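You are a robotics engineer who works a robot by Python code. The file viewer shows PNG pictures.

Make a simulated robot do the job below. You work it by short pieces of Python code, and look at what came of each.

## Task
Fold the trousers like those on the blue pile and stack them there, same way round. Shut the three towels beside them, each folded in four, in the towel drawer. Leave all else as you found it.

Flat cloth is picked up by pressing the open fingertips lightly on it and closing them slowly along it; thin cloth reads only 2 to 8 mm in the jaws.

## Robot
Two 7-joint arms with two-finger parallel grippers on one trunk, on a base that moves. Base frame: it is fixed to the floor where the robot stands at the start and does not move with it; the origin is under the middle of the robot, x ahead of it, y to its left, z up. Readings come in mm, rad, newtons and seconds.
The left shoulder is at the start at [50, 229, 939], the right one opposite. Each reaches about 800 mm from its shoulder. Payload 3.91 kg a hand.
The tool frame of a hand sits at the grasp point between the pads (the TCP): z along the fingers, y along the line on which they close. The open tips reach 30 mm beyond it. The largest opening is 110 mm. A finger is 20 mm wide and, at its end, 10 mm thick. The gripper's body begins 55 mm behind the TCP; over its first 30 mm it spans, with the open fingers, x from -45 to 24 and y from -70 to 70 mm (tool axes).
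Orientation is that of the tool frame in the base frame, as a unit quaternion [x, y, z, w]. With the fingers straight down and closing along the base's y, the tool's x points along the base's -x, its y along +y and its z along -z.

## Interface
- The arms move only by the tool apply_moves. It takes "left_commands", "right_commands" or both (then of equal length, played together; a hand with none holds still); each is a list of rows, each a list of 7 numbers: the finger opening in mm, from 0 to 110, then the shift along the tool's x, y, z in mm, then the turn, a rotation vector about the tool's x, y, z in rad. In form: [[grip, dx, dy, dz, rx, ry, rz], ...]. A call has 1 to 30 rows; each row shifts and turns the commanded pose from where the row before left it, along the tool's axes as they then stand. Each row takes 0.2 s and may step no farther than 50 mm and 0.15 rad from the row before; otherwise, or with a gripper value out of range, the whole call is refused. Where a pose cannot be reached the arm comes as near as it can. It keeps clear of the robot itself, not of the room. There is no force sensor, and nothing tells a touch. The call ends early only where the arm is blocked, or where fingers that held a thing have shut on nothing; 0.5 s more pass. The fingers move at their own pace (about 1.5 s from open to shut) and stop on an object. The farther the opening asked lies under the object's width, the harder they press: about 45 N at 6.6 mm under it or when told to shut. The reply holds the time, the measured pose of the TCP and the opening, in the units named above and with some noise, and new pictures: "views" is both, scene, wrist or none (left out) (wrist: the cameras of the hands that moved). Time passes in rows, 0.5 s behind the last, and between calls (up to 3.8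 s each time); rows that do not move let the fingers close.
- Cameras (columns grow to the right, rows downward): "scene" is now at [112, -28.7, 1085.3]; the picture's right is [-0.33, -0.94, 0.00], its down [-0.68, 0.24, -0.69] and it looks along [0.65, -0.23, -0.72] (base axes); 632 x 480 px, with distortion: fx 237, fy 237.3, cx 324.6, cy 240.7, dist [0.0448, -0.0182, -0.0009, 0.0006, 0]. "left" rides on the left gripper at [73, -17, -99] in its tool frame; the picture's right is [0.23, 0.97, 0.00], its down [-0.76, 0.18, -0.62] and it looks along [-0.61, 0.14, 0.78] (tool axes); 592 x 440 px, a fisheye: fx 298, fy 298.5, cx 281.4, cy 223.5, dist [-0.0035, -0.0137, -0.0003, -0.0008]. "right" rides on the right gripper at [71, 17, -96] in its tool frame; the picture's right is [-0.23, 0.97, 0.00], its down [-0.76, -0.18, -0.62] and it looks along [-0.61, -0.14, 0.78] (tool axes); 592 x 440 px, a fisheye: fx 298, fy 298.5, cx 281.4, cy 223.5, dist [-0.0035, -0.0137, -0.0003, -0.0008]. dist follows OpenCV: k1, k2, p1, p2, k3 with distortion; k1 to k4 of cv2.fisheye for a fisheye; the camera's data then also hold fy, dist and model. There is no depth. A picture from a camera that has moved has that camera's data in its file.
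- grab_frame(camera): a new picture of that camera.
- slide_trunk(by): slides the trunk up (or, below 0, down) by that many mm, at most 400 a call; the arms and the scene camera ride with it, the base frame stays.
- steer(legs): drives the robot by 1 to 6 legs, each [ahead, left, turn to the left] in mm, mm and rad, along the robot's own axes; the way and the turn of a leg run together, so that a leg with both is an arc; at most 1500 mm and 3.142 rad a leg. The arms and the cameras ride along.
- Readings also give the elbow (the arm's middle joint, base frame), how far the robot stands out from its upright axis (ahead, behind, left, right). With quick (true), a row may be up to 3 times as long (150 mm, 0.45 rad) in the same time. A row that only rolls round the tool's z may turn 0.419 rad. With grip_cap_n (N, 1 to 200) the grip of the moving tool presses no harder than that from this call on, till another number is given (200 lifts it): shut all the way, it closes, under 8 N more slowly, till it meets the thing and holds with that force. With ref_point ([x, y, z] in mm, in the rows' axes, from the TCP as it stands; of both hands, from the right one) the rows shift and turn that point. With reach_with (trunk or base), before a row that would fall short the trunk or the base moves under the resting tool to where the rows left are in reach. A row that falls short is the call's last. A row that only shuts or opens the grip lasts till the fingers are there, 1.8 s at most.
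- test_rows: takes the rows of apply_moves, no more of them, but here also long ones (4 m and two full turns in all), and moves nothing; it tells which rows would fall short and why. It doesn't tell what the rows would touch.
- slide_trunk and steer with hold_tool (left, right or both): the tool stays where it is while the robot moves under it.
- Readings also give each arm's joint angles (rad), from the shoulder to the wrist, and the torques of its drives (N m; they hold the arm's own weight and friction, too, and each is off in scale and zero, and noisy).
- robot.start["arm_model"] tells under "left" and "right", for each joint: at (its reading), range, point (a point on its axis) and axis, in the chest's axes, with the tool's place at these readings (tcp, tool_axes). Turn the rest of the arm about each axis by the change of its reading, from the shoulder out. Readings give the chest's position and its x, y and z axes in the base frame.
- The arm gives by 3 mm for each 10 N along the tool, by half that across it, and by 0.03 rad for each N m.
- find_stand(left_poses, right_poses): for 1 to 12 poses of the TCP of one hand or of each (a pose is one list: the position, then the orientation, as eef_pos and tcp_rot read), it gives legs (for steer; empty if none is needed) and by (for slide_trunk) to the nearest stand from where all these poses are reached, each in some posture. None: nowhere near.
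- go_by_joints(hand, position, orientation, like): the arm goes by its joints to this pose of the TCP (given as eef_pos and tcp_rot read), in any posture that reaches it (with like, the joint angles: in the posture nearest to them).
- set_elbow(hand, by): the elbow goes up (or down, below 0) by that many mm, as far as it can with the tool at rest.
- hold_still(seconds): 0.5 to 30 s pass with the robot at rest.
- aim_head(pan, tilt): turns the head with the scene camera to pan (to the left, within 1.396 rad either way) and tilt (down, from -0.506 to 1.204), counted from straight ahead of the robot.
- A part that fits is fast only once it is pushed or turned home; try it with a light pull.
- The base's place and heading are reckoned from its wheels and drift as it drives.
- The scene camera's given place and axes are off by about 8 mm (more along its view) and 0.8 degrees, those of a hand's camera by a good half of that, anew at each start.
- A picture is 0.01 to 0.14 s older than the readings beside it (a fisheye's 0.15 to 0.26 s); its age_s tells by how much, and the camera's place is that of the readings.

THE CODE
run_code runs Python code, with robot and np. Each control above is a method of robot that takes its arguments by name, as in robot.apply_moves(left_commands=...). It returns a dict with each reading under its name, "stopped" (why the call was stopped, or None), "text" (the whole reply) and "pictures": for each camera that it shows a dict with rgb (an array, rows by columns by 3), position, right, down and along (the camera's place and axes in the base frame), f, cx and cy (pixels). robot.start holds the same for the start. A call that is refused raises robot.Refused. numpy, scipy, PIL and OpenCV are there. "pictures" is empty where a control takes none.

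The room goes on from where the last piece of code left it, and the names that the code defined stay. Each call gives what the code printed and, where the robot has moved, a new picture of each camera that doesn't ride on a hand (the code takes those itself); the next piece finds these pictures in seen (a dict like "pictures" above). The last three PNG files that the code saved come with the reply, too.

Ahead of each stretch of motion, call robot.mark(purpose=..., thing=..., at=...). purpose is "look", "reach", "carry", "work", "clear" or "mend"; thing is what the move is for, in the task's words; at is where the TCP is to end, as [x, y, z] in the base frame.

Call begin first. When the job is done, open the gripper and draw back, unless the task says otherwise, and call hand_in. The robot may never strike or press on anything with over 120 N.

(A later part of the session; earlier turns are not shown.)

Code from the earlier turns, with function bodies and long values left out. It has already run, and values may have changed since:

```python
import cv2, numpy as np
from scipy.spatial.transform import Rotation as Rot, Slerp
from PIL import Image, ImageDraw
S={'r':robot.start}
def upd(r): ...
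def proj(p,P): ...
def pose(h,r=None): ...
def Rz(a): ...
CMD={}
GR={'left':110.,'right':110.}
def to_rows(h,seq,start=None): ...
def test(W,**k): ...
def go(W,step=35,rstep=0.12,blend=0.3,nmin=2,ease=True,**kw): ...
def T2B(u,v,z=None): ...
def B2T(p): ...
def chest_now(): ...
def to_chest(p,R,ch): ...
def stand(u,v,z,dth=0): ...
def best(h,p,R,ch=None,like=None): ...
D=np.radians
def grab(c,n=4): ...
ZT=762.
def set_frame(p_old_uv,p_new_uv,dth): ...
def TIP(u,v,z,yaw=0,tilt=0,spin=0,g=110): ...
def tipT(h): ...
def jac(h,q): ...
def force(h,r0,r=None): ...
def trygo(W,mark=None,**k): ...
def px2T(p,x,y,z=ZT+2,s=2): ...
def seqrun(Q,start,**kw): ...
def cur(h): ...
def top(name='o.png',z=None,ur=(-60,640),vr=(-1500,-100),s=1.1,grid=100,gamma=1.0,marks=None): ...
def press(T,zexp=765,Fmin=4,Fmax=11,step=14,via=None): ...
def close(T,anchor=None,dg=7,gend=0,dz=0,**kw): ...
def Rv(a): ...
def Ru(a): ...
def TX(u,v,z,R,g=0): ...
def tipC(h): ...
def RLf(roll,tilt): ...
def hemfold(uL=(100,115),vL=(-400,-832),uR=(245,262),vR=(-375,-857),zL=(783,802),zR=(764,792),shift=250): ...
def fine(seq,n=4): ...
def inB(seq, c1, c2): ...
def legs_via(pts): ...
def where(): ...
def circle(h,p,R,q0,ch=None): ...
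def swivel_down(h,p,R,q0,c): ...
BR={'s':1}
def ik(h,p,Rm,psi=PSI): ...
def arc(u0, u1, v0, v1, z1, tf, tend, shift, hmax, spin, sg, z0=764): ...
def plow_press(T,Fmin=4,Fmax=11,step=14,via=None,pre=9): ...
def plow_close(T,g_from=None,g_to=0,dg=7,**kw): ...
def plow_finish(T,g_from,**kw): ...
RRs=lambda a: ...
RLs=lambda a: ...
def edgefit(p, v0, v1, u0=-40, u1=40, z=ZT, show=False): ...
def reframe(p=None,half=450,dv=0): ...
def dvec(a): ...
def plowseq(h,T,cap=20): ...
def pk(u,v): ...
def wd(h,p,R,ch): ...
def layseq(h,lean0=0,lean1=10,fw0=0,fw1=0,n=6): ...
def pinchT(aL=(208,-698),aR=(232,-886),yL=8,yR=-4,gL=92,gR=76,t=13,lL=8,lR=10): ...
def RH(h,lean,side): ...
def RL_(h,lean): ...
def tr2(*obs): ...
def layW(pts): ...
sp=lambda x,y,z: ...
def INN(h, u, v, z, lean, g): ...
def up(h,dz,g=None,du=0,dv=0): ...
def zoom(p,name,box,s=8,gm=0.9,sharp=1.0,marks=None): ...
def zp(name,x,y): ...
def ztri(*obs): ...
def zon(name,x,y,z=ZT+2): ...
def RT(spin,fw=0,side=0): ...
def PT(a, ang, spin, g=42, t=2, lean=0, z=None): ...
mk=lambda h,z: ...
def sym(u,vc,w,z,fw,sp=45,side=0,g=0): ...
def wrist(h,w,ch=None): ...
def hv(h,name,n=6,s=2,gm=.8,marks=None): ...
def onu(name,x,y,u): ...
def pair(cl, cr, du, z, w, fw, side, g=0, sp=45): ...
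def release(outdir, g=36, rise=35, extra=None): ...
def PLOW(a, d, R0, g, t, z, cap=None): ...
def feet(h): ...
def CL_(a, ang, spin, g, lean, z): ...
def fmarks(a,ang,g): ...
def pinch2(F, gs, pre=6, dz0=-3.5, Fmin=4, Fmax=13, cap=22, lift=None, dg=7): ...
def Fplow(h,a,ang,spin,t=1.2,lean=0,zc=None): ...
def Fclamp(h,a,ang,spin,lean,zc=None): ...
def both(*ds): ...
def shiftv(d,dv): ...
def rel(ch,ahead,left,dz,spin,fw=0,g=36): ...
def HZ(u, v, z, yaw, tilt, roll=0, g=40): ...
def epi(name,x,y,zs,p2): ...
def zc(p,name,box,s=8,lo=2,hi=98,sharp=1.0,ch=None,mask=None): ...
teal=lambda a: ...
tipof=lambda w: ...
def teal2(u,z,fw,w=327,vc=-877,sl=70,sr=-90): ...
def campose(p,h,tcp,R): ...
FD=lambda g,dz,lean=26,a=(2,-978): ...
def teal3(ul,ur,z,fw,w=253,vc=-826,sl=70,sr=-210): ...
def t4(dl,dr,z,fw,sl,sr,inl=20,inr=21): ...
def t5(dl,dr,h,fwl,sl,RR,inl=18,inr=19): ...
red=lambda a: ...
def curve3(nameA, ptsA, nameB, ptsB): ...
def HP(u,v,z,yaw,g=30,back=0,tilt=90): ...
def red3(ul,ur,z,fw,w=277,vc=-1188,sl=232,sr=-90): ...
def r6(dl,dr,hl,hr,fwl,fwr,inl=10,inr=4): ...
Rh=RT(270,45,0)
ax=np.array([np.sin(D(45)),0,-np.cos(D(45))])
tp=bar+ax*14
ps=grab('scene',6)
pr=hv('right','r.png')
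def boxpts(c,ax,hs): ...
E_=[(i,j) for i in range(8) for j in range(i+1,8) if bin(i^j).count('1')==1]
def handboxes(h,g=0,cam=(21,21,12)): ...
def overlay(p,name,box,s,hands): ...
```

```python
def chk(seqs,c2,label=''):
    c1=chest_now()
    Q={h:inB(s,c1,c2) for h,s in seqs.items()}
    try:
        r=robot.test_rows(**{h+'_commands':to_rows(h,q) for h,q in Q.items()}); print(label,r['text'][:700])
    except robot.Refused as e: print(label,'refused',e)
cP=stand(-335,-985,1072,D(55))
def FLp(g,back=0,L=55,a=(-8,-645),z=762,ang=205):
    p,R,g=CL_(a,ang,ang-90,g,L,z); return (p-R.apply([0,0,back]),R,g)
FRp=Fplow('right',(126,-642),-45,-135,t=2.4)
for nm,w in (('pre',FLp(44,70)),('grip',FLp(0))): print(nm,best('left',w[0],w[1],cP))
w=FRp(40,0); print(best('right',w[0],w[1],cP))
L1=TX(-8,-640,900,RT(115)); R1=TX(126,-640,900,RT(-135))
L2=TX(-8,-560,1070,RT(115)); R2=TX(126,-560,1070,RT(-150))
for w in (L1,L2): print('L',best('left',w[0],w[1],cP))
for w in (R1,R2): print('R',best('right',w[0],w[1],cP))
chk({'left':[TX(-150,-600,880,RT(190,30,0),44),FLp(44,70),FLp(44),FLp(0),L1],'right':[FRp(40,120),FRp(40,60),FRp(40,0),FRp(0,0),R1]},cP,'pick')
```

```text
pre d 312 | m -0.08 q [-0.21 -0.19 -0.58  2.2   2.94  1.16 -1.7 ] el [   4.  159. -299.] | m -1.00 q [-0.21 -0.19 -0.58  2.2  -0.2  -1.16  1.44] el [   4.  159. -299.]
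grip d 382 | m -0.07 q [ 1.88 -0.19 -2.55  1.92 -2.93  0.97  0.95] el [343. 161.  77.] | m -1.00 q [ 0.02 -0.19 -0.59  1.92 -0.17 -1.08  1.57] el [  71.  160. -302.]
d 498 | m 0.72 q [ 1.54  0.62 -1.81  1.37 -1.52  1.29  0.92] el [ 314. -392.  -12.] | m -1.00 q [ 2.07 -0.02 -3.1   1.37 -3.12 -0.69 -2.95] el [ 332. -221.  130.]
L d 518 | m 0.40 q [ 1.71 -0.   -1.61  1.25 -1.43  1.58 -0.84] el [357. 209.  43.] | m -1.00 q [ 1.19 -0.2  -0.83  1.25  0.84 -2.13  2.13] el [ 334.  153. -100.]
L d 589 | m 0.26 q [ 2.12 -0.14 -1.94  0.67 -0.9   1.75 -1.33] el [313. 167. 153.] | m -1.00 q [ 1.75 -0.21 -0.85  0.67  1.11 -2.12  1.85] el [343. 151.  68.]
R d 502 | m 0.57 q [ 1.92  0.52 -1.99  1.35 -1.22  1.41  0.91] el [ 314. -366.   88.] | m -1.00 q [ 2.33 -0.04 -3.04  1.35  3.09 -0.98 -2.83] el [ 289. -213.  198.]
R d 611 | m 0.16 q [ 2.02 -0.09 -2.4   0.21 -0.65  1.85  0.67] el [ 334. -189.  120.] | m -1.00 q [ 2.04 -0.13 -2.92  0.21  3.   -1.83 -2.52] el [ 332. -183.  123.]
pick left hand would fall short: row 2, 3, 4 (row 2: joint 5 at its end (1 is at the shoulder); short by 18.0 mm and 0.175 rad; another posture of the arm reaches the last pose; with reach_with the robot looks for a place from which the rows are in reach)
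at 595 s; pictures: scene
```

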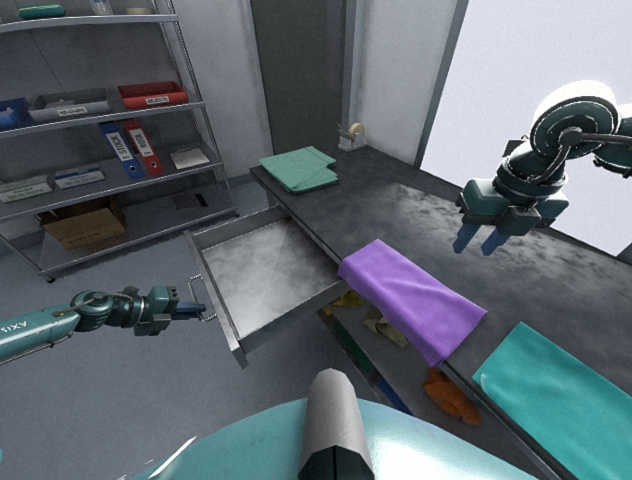

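```python
print(BR, [ (j['range']) for j in robot.start['arm_model']['left']['joints']] if 'joints' in robot.start['arm_model']['left'] else robot.start['arm_model']['left'])
def marg(h,w,ch):
    o=ik(h,*to_chest(w[0],w[1],ch))
    if o is None: return -9
    q,m,el,d=o; s=1 if h=='left' else -1; k=el[:,1]*s>170
    return m[k].max() if k.any() else -5
for hd in (40,55,70):
  for vv in (-900,-985,-1060):
    for z in (1000,1072):
        c=stand(-340,vv,z,D(hd))
        print(hd,vv,z,[round(min(marg('left',FLp(44,50,L),c),marg('left',FLp(0,0,L),c)),2) for L in (20,30,40,50)],'R',round(marg('right',FRp(40,0),c),2),'up',round(marg('left',L1,c),2),round(marg('right',R1,c),2))
```

```text
{'s': 1} {'at': [1.90136, 0.38153, -1.55823, 1.5324, -1.2706, 1.71164, -1.97205], 'range': [[-1.15192, 2.96706], [-0.40143, 2.56563], [-2.56563, 2.56563], [0.03491, 2.51327], [-2.86234, 2.86234], [-2.00713, 2.00713], [-3.00197, 3.00197]], 'point': [[50.0, 164.6, 0.0], [50.0, 229.0, 0.0], [131.6, 263.6, 28.0], [329.1, 325.9, 96.0], [383.0, 246.4, 115.8], [460.8, 60.1, 145.2], [461.1, 60.0, 90.2]], 'axis': [[0.0, -1.0, 0.0], [-0.3245, 0.0, 0.9459], [-0.8778, -0.3724, -0.3012], [0.329, -0.0117, -0.9443], [-0.3816, 0.913, -0.1442], [0.9225, 0.3861, 0.0035], [-0.0047, 0.0022, 1.0]], 'slides': [False, False, False, False, False, False, False], 'tcp': [461.7, 59.7, -44.8], 'tool_axes': [[-1.0, 0.0048, -0.0047], [0.0049, 1.0, -0.0022], [0.0047, -0.0022, -1.0]]}
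40 -900 1000 [np.float64(0.68), np.float64(0.57), np.float64(0.47), np.float64(0.33)] R 0.67 up 0.58 0.53
40 -900 1072 [np.float64(0.68), np.float64(0.55), np.float64(0.34), np.float64(0.17)] R 0.73 up 0.6 0.6
40 -985 1000 [np.float64(0.73), np.float64(0.6), np.float64(0.48), np.float64(0.19)] R 0.58 up 0.57 0.42
40 -985 1072 [np.float64(0.74), np.float64(0.57), np.float64(0.28), np.float64(-0.0)] R 0.57 up 0.63 0.48
40 -1060 1000 [np.float64(0.76), np.float64(0.69), np.float64(0.51), np.float64(0.15)] R -9 up 0.53 -9
40 -1060 1072 [np.float64(0.79), np.float64(0.62), np.float64(0.28), np.float64(-0.09)] R -9 up 0.59 -9
55 -900 1000 [np.float64(0.41), np.float64(0.46), np.float64(0.46), np.float64(0.31)] R 0.64 up -5 0.48
55 -900 1072 [np.float64(0.41), np.float64(0.45), np.float64(0.36), np.float64(0.13)] R 0.71 up 0.29 0.56
55 -985 1000 [np.float64(0.56), np.float64(0.63), np.float64(0.57), np.float64(0.24)] R 0.65 up 0.36 0.49
55 -985 1072 [np.float64(0.55), np.float64(0.59), np.float64(0.36), np.float64(0.03)] R 0.72 up 0.38 0.57
55 -1060 1000 [np.float64(0.65), np.float64(0.73), np.float64(0.61), np.float64(0.24)] R 0.63 up 0.37 0.44
55 -1060 1072 [np.float64(0.63), np.float64(0.69), np.float64(0.4), np.float64(0.03)] R 0.71 up 0.41 0.54
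70 -900 1000 [-5, -5, -5, np.float64(0.19)] R 0.56 up -5 0.35
70 -900 1072 [-5, -5, np.float64(0.15), np.float64(0.01)] R 0.7 up -5 0.45
70 -985 1000 [-5, np.float64(0.32), np.float64(0.39), np.float64(0.29)] R 0.62 up -5 0.44
70 -985 1072 [-5, np.float64(0.32), np.float64(0.37), np.float64(0.08)] R 0.74 up -5 0.53
70 -1060 1000 [-5, np.float64(0.38), np.float64(0.46), np.float64(0.34)] R 0.64 up -9 0.46
70 -1060 1072 [-5, np.float64(0.36), np.float64(0.45), np.float64(0.14)] R 0.73 up -5 0.55
at 595 s; pictures: none, as the robot has not moved
```

```python
cP=stand(-342,-950,1072,D(50)); c1=chest_now()
aL=(1,-643)
def FLs(g,dz=0,L=42,a=None,back=0,ang=205):
    p,R,g=CL_(a or aL,ang,ang-90,g,L,764.0+dz); return (p-R.apply([0,0,back]),R,g)
preL=inB([FLs(48,0,back=85)],c1,cP)[0]; preR=inB([FRp(42,85)],c1,cP)[0]
print(B2T(tipof(preL)),B2T(tipof(preR)))
tp0=tp+[-319,0,0]
Wl=[TX(*tp0,Rh,30),TX(*(tp0-ax*55),Rh,36),TX(-375,-300,790,RT(225,40,0),42),preL]
cr=(*cur('right'),GR['right'])
def lerp(a,b,t):
    return (a[0]*(1-t)+b[0]*t, a[1]*Rot.from_rotvec((a[1].inv()*b[1]).as_rotvec()*t), a[2]*(1-t)+b[2]*t)
Wr=[cr,cr,lerp(cr,preR,.4),preR]
r=test({'left':Wl,'right':Wr})
print(legs_via([(-342,-950,50)]))
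```

```text
[ -98.16556785 -488.61255442  810.90817561] [ 107.17694054 -453.59669209  849.90257553]
26 rows: every row is in reach
[[-123.2250262779181, -106.55552191971536, -0.08365291605725556]]
at 595 s; pictures: scene
```

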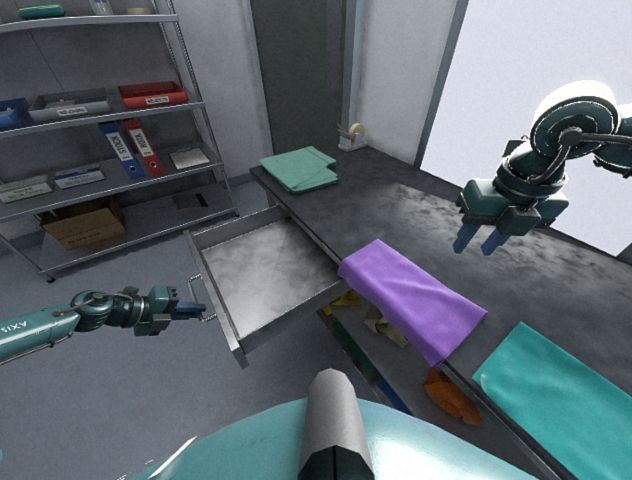

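```python
robot.mark(purpose='clear',thing='towel drawer handle',at=[float(x) for x in Wl[1][0]])
r=seqrun({'left':[TX(*tp0,Rh,0),TX(*tp0,Rh,32)]},{'left':cur('left')})
print(tipC('left'),r['left_finger_gap'])
r=trygo({'left':Wl[1:],'right':Wr[1:]},mark=('reach','purple towel','left'),step=42,rstep=0.14)
if r and not r['stopped']:
    robot.mark(purpose='reach',thing='purple towel',at=[float(x) for x in FLs(48,0,back=85)[0]])
    r=upd(robot.steer(legs=legs_via([(-342,-950,50)]))); print(r['stopped'],where())
    for h in ('left','right'): CMD[h]=pose(h)
    print(tipC('left'),tipC('right'))
    pl=hv('left','l.png'); pr=hv('right','r.png'); ps=grab('scene',6); zoom(ps,'s.png',(200,130,480,380),4)
```

```text
[-349.3 -218.1  649.4] 32.0
23 rows: every row is in reach
left pos [ 447.6 -479.9  832. ] err [ 0.5  0.4 -1.2] rot err 0.004 gap 46.4 q [1.206, 0.358, -1.632, 2.231, -2.683, 1.518, -0.145]
right pos [ 674.9 -488.6  879.1] err [-0.1 -1.2 -0.8] rot err 0.005 gap 42.5 q [1.677, 0.625, -1.737, 1.438, -1.445, 1.452, 0.89]
None [-336.9 -950.6   50.3 1070. ]
[ -60.8 -673.1  809.7] [ 146.3 -657.2  848.5]
at 603 s; pictures: scene, l.png, r.png, s.png
```

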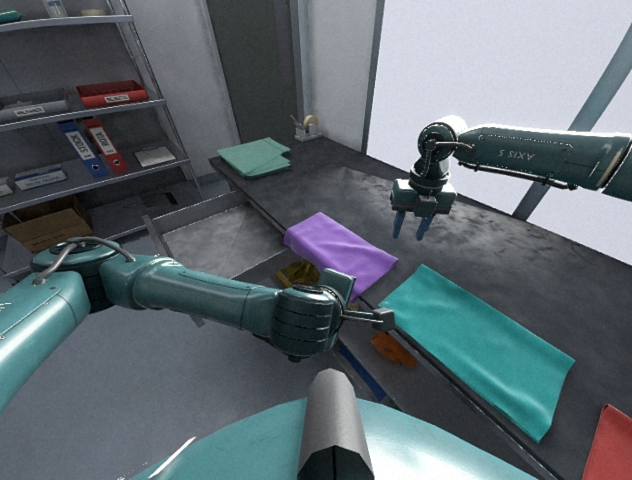

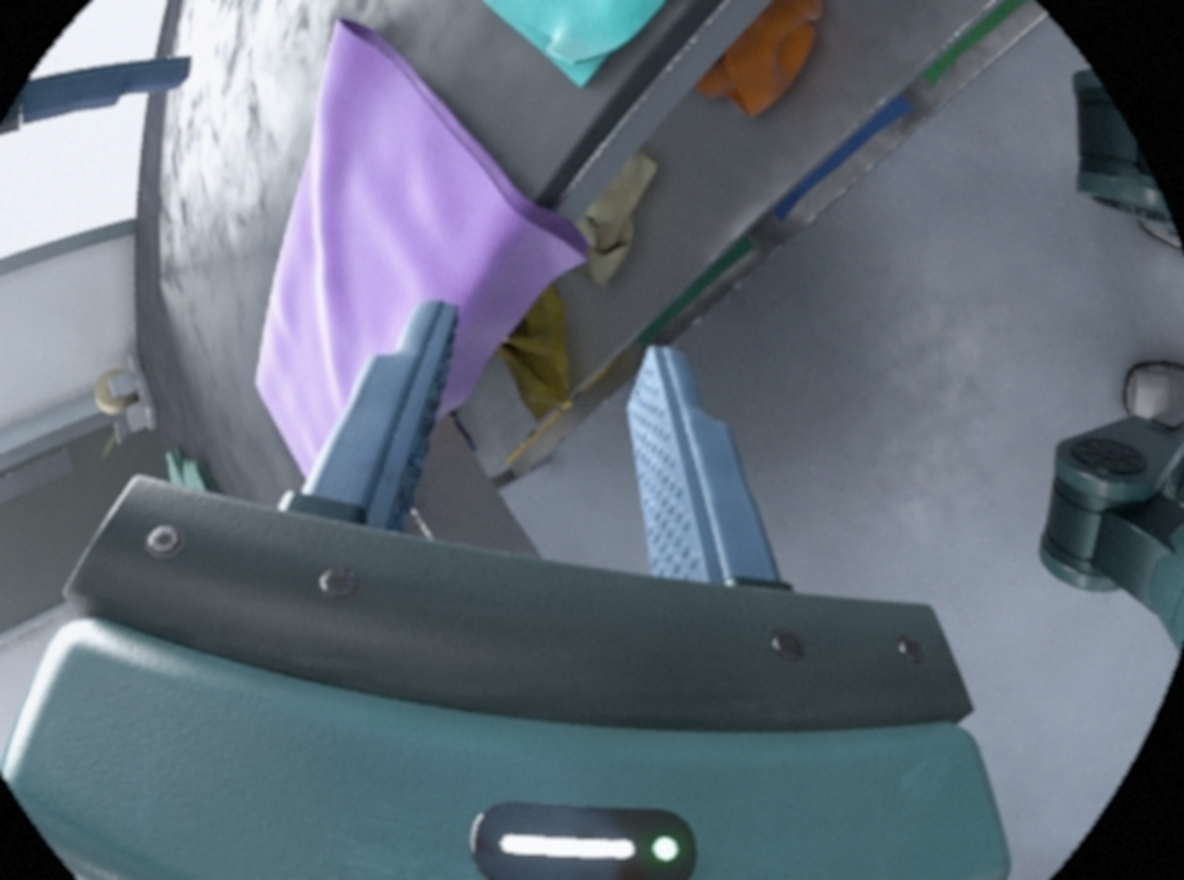

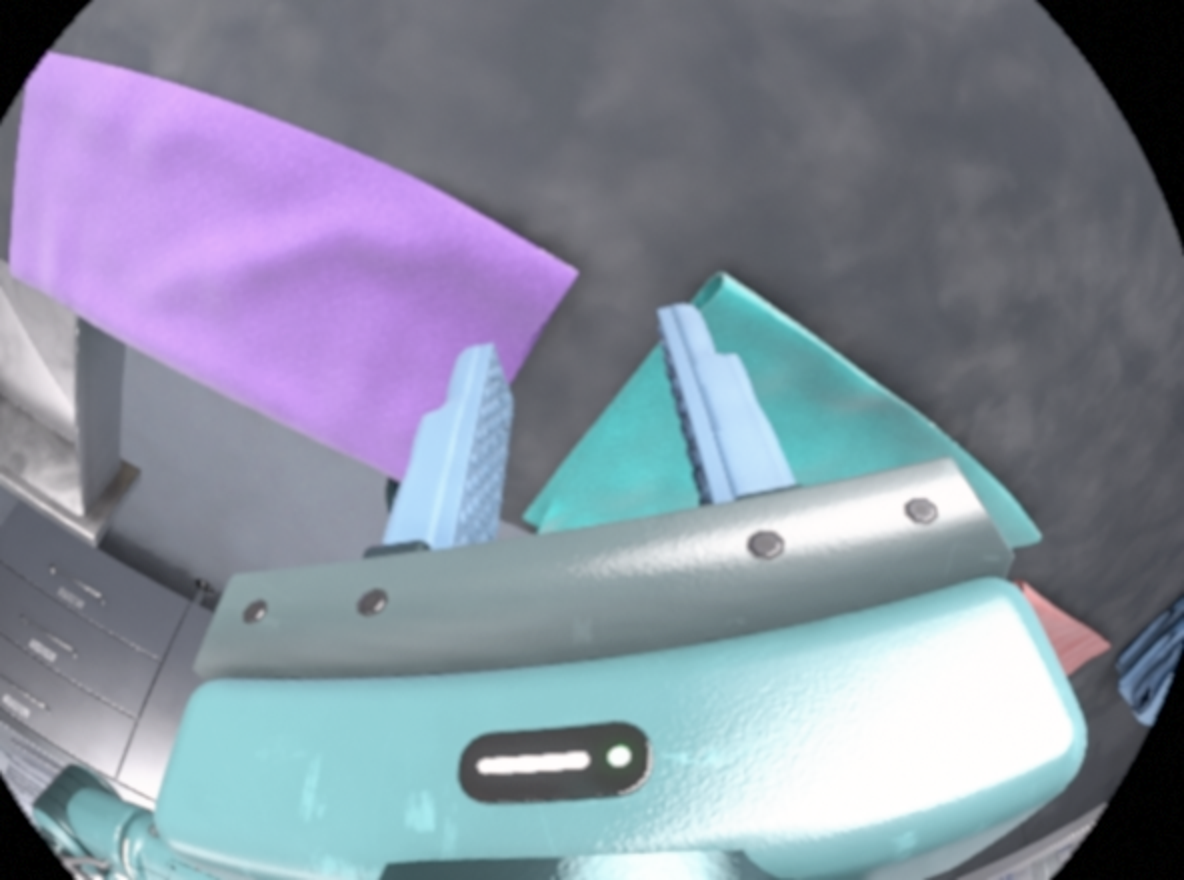

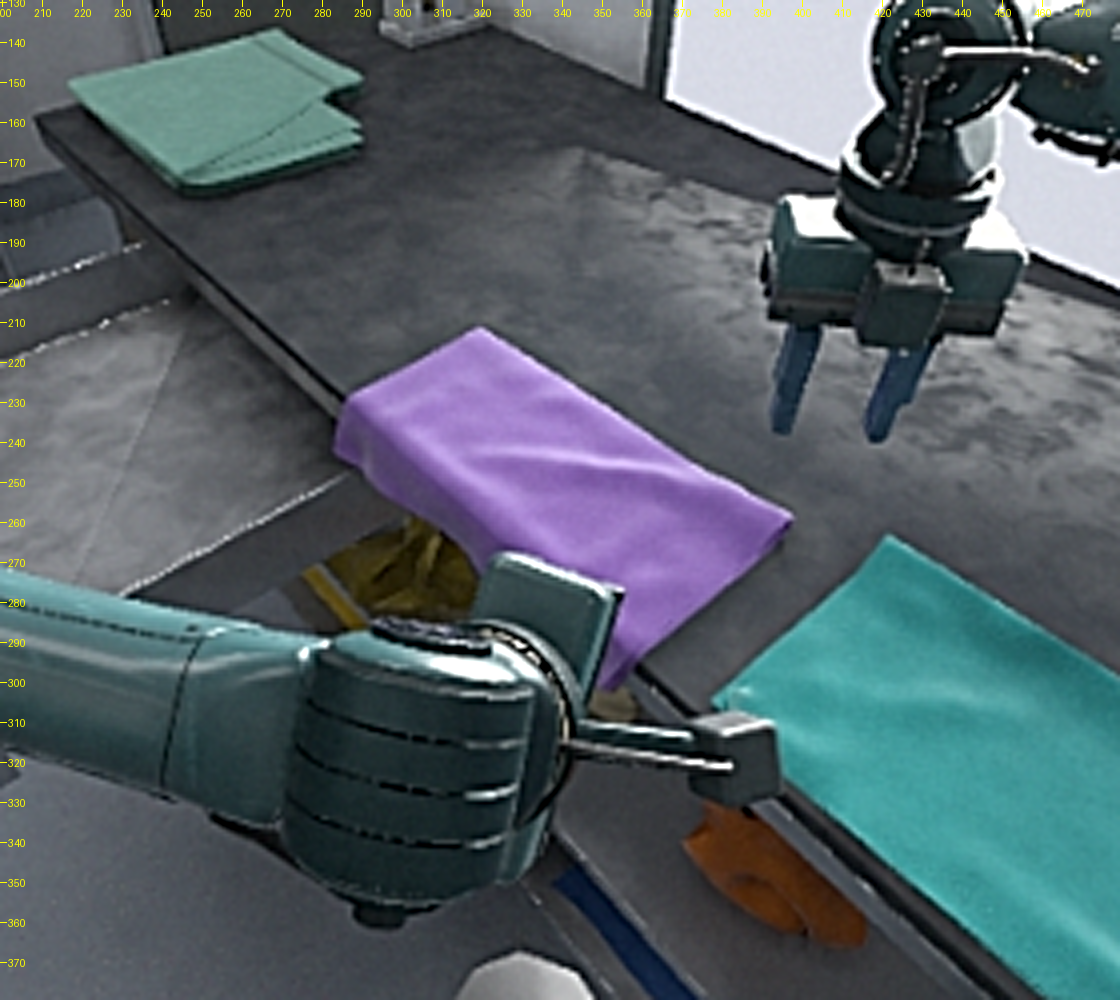

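```python
print(edgefit(ps,-1300,250))
print('edge L',zon('l.png',533,203,ZT),zon('l.png',690,0,ZT),zon('l.png',610,100,ZT))
print('fold end',ztri(('l.png',343,20),('r.png',578,272),('s.png',793,516)))
print('fold end 2',ztri(('r.png',578,272),('s.png',793,516)), ztri(('l.png',343,20),('r.png',578,272)))
print('teal fold end',ztri(('r.png',722,272),('s.png',888,535)))
print('teal corner',zon('l.png',582,87),zon('r.png',523,518),zon('s.png',712,698))
print('tip', ztri(('l.png',588,245),('s.png',617,688)), ztri(('l.png',586,262),('s.png',600,688)))
for z in (744,748,752): print(z,zon('l.png',588,245,z),zon('l.png',586,262,z))
print('bottom at edge',zon('l.png',533,203,764))
zoom(pl,'a.png',(150,0,320,170),6)
```

```text
(np.float64(0.3522727272727273), np.float64(-372.90909090909093), np.float64(0.001355721116078665), 88, 194)
edge L [   1.1 -666.1  762. ] [   1.6 -753.8  762. ] [   1.  -712.9  762. ]
fold end (array([ 142.4, -658. ,  776. ]), [[-2.3, 1.7], [0.4, -0.7], [0.4, 0.9]])
fold end 2 (array([ 142.4, -656.9,  778.4]), [[-0.9, -0.1], [0.3, 0.1]]) (array([ 141.8, -659.2,  774.5]), [[-0.2, 1.0], [1.4, 0.1]])
teal fold end (array([ 172.6, -702.5,  778.5]), [[1.1, 0.1], [-0.4, -0.0]])
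teal corner [  11. -710.  764.] [   8.4 -707.2  764. ] [  12. -706.  764.]
tip (array([ -16.3, -662.5,  747. ]), [[-2.3, -1.2], [-0.4, 0.7]]) (array([ -17.3, -651.6,  737.3]), [[-0.5, -0.2], [-0.1, 0.1]])
744 [ -16.9 -661.5  744. ] [ -20.7 -656.3  744. ]
748 [ -18.8 -664.1  748. ] [ -22.5 -659.   748. ]
752 [ -20.7 -666.7  752. ] [ -24.3 -661.7  752. ]
bottom at edge [-2.000e-01 -6.675e+02  7.640e+02]
at 603 s; pictures: a.png
```

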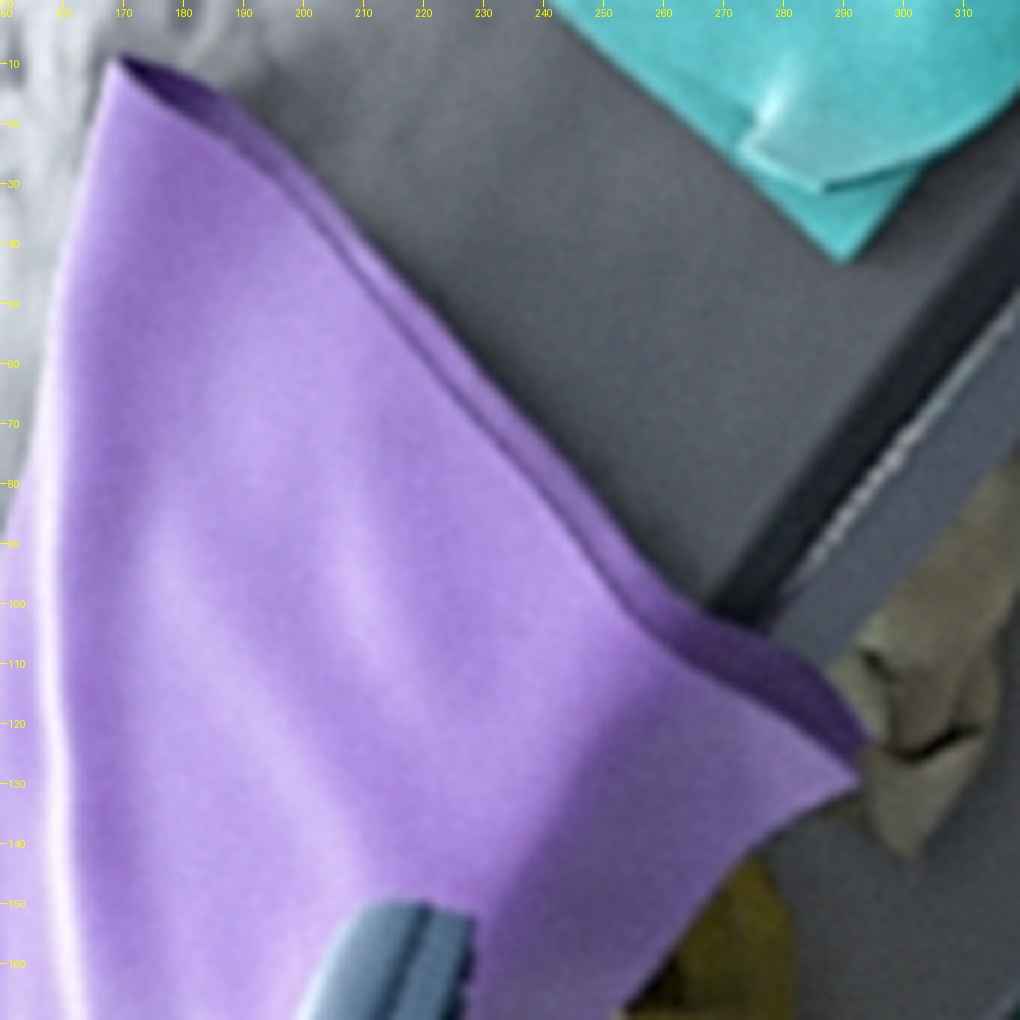

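```python
aL=(1.5,-647); aR=(127,-643)
FRp=Fplow('right',aR,-45,-135,t=2.4)
for L in (46,50,54):
    print(L,best('left',*FLs(46,0,L)[:2]))
    test({'left':[FLs(46,0,L,back=35),FLs(46,0,L),FLs(14,0,L),FLs(13,0,10),FLs(0,0,10)],'right':[FRp(42,40),FRp(42,0),FRp(14,0),FRp(0,0),FRp(0,0)]})
print(S['r']['left_elbow'],S['r']['left_joint angles'])
```

```text
46 d 370 | m 0.17 q [ 1.81 -0.08 -2.39  1.97 -2.69  1.    0.69] el [353. 191.  59.] | m -1.00 q [-0.   -0.21 -0.65  1.97 -0.28 -1.29  1.68] el [  65.  153. -301.]
10 rows: every row is in reach
50 d 368 | m 0.08 q [ 1.83 -0.15 -2.46  1.98 -2.78  1.05  0.83] el [349. 172.  63.] | m -1.00 q [-0.05 -0.19 -0.65  1.98 -0.3  -1.18  1.68] el [  52.  159. -303.]
10 rows: every row is in reach
54 d 368 | m 0.04 q [-0.11 -0.21 -0.62  1.98  2.83  1.05 -1.5 ] el [  32.  154. -301.] | m -1.00 q [-0.11 -0.21 -0.62  1.98 -0.32 -1.05  1.64] el [  32.  154. -301.]
11 rows: every row is in reach
[197.0, -417.0, 962.0] [1.204, 0.358, -1.634, 2.231, -2.686, 1.52, -0.145]
at 603 s; pictures: scene
```

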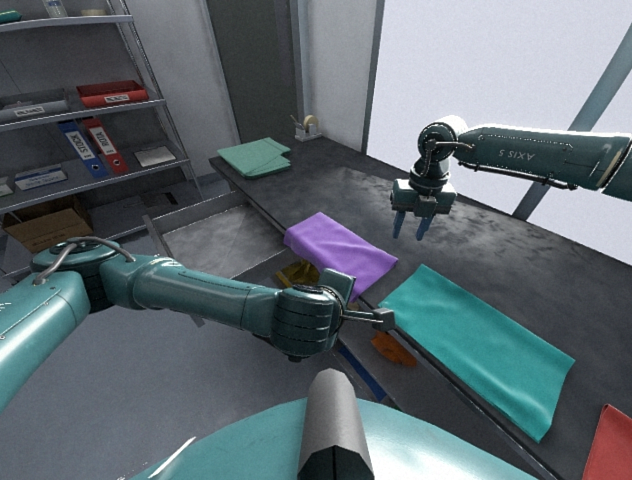

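```python
r=trygo({'left':[FLs(46,3,52,back=35),FLs(46,3,52)],'right':[FRp(42,40),FRp(42,6)]},mark=('reach','purple towel','left'),step=25)
pl=hv('left','l.png',marks=[(*aL,764)]); pr=hv('right','r.png'); ps=grab('scene',6); zoom(ps,'s.png',(300,200,440,330),7)
```

```text
5 rows: every row is in reach
left pos [ 490.9 -659.8  767.2] err [-0.1 -0.7 -0.1] rot err 0.003 gap 46.4 q [1.655, 0.026, -2.316, 1.988, -2.861, 1.171, 0.599]
right pos [ 663.2 -693.3  800.9] err [ 0.3  0.9 -0.2] rot err 0.002 gap 42.5 q [1.546, 0.6, -1.789, 1.414, -1.529, 1.309, 0.901]
at 605 s; pictures: scene, l.png, r.png, s.png
```

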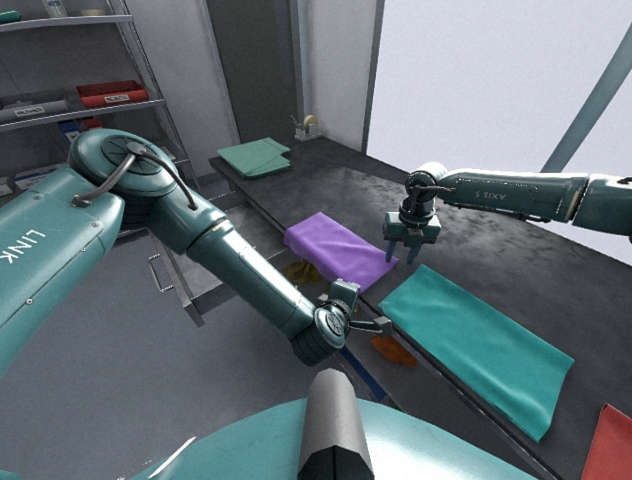

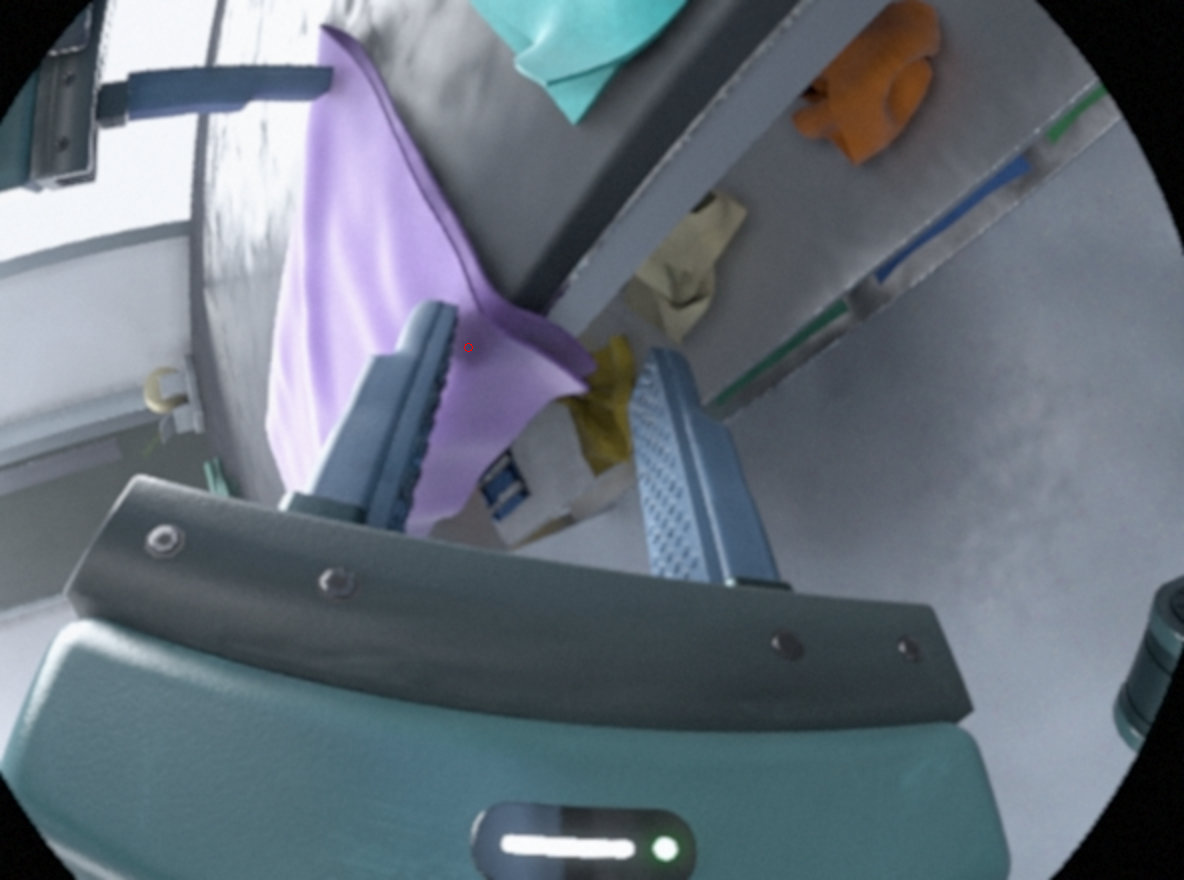

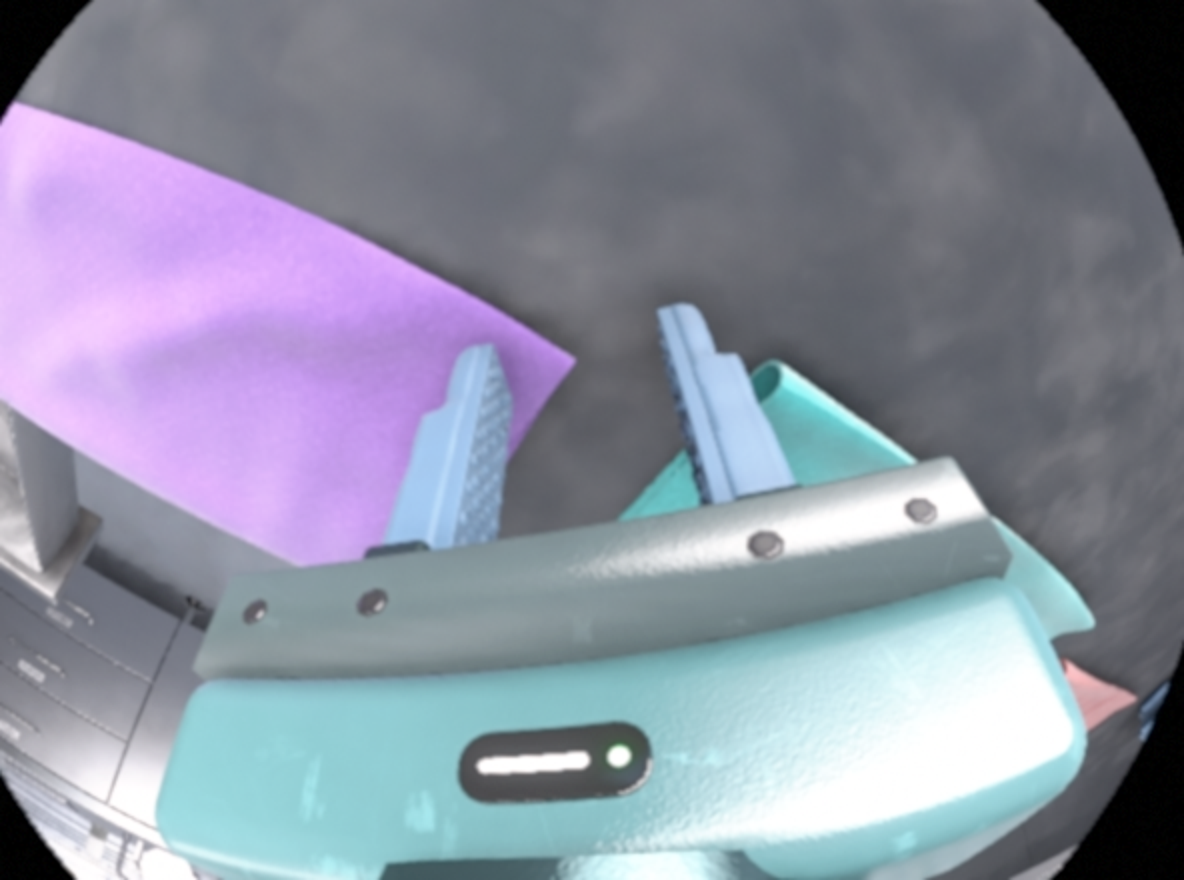

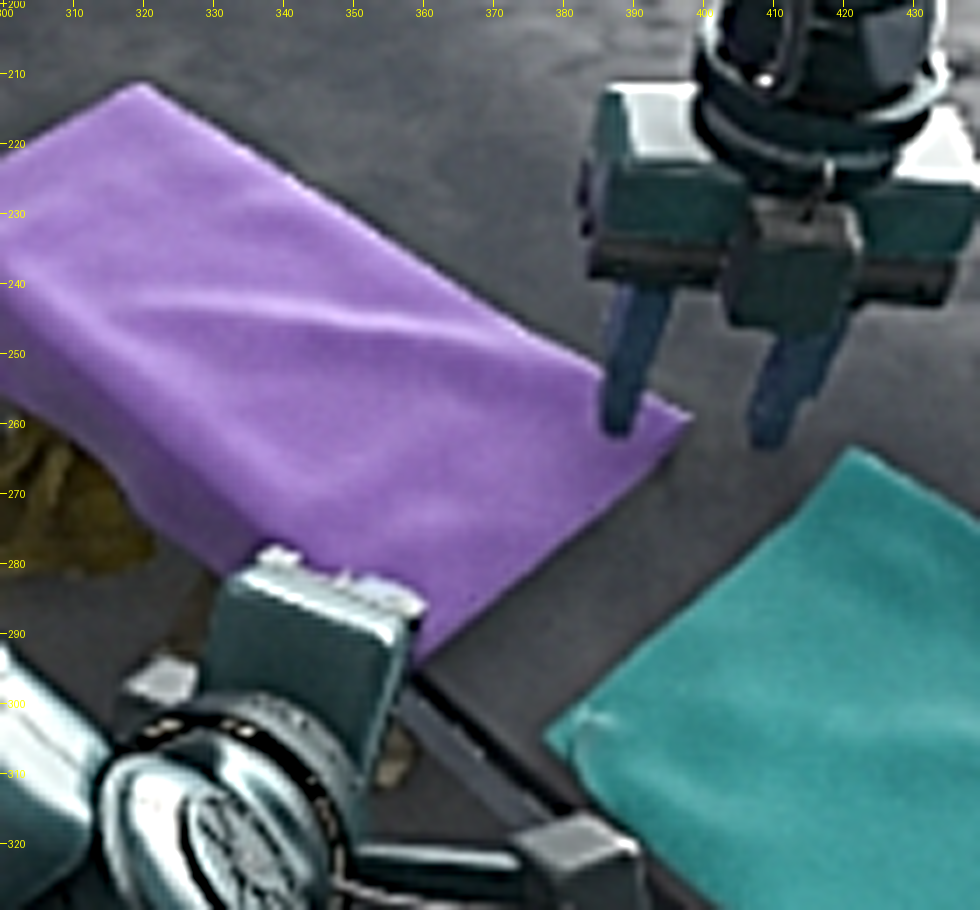

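```python
for a,b in (((862,778),(586,388)),((870,738),(595,368)),((705,605),(515,303))):
    X,res=ztri(('a.png',*a),('l.png',*b)); p,R,_=FLs(46,-2,52)
    print(X,res,'tool',R.inv().apply(T2B(*X)-p).round(1))
print(zon('l.png',520,300,ZT),zon('l.png',745,0,ZT))
```

```text
[ -21.5 -659.2  746.7] [[-0.1, -0.0], [0.1, 0.1]] tool [ 1.3  5.1 18.9]
[ -17.6 -661.4  743. ] [[0.2, 0.2], [-0.3, -0.3]] tool [ 5.   6.4 23.3]
[   1.6 -665.2  759.3] [[0.6, 0.9], [-0.9, -1.4]] tool [ 16.5 -16.2  25.7]
[  -2.2 -670.5  762. ] [  -1.7 -748.9  762. ]
at 605 s; pictures: none, as the robot has not moved
```

```python
robot.mark(purpose='reach',thing='purple towel',at=[float(x) for x in FLs(0,0,6)[0]])
r0=S['r']
go({'left':[FLs(46,-2.5,52)],'right':[FRp(42,-3.5)]},nmin=2,ease=False,verbose=False)
for h in ('left','right'): print(h,np.round(pose(h)[0]-CMD[h][0],1),force(h,r0))
fR=force('right',r0)[2]; dzR=-3.5 if fR>=3.5 else -5.5
if dzR!=-3.5: go({'right':[FRp(42,dzR)]},nmin=1,ease=False,verbose=False); print(force('right',r0))
QL=[FLs(g,-2.5,52) for g in (39,32,25,18)]; QR=[FRp(g,dzR) for g in (35,28,21,15)]
r=seqrun({'left':QL,'right':QR},{h:cur(h) for h in ('left','right')},grip_cap_n=22)
for h in ('left','right'): print(h,np.round(pose(h)[0]-CMD[h][0],1),force(h,r0),r[h+'_finger_gap'])
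pl=hv('left','l.png'); pr=hv('right','r.png')
```

```text
left [-0.3 -1.1  2. ] [0.3 0.3 4.7]
right [0.  0.9 4.1] [-0.4 -1.4  6.4]
left [ 1.3 -0.8  2.6] [-1.4  1.4  7.9] 18.3
right [0.9 0.9 4.1] [ 0.8 -0.2  6.2] 19.5
at 608 s; pictures: scene, l.png, r.png
```

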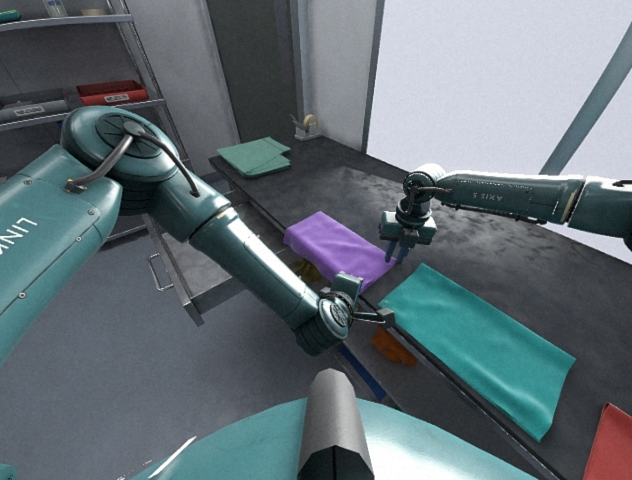

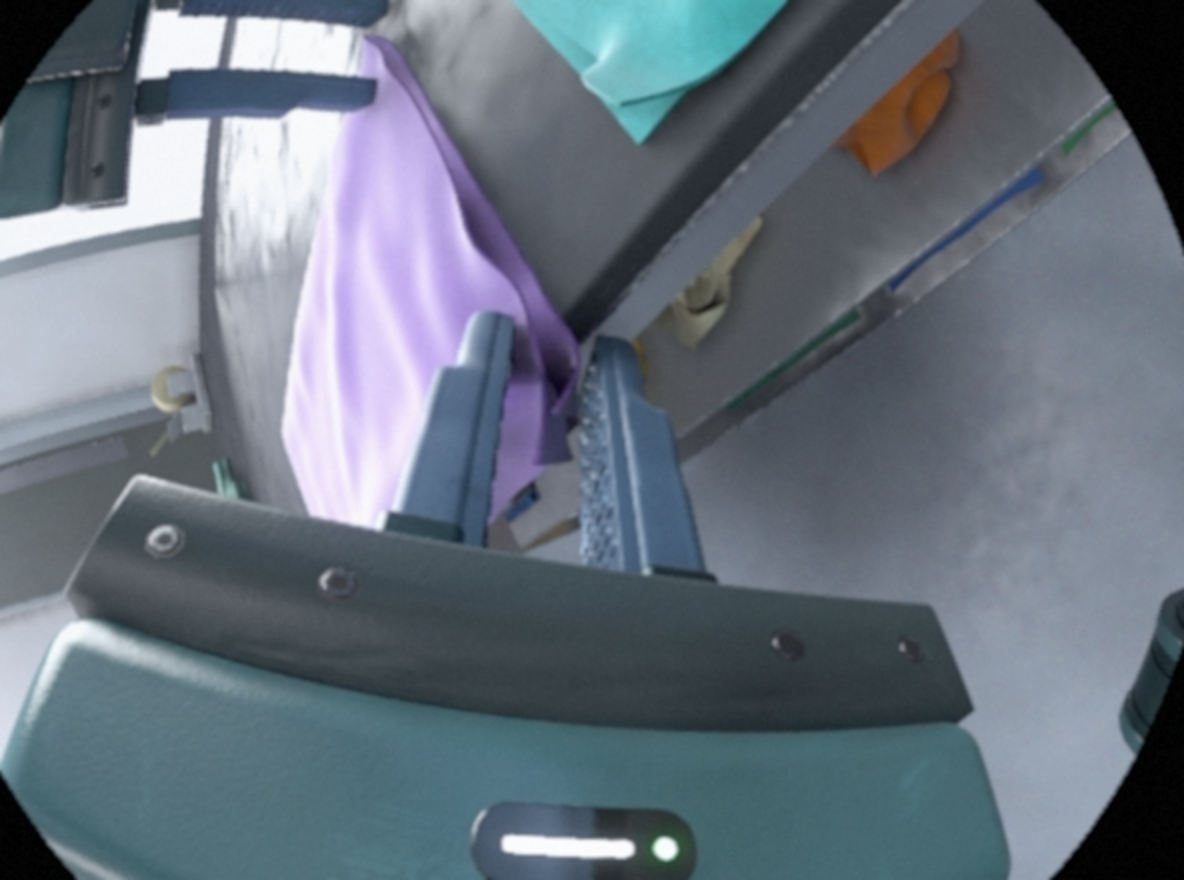

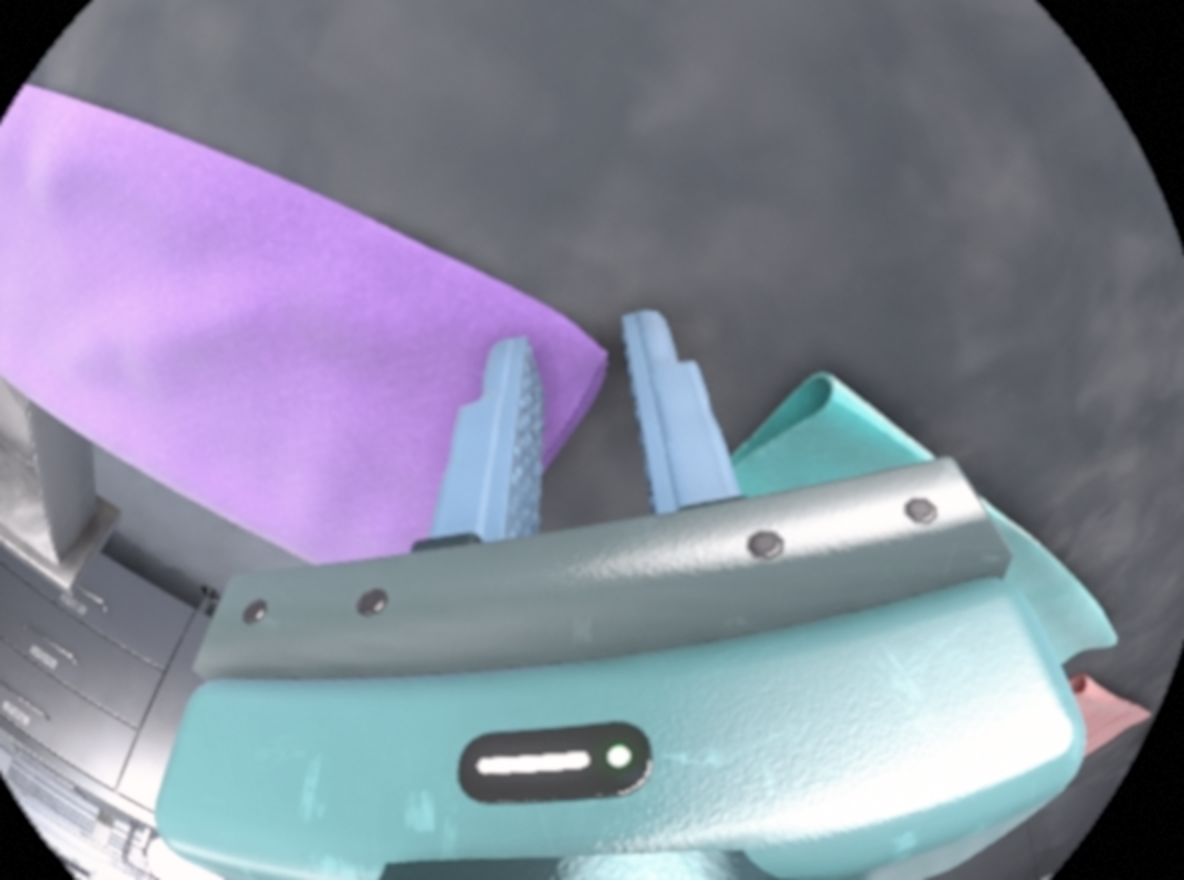

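```python
QL=[FLs(g,dz,L,a=(aL[0]-du,aL[1]-du*.47)) for g,dz,L,du in ((17,-2.2,46,0),(16,-2,39,0.3),(15,-1.7,32,0.6),(14,-1.4,25,1),(13,-1,18,1.5),(12,-0.5,12,2),(6,0.5,9,3),(0,1,8,3.5),(0,1,8,3.5))]
QR=[FRp(g,dzR) for g in (15,12,9,6,3,0,0,0,0)]
r=robot.test_rows(left_commands=to_rows('left',QL),right_commands=to_rows('right',QR)); print(r['text'])
r=seqrun({'left':QL,'right':QR},{h:cur(h) for h in ('left','right')})
for h in ('left','right'): print(h,np.round(pose(h)[0]-CMD[h][0],1),force(h,r0),r[h+'_finger_gap'],tipC(h))
pl=hv('left','l.png'); pr=hv('right','r.png')
```

```text
every row is in reach
left [ 1.2 -1.2  1. ] [ 1.8 -0.1 -1. ] 2.7 [  -1.8 -650.1  765.8]
right [0.4 0.4 4.2] [-2.3 -2.3  7.3] 2.0 [ 128.8 -643.9  766.3]
at 610 s; pictures: scene, l.png, r.png
```

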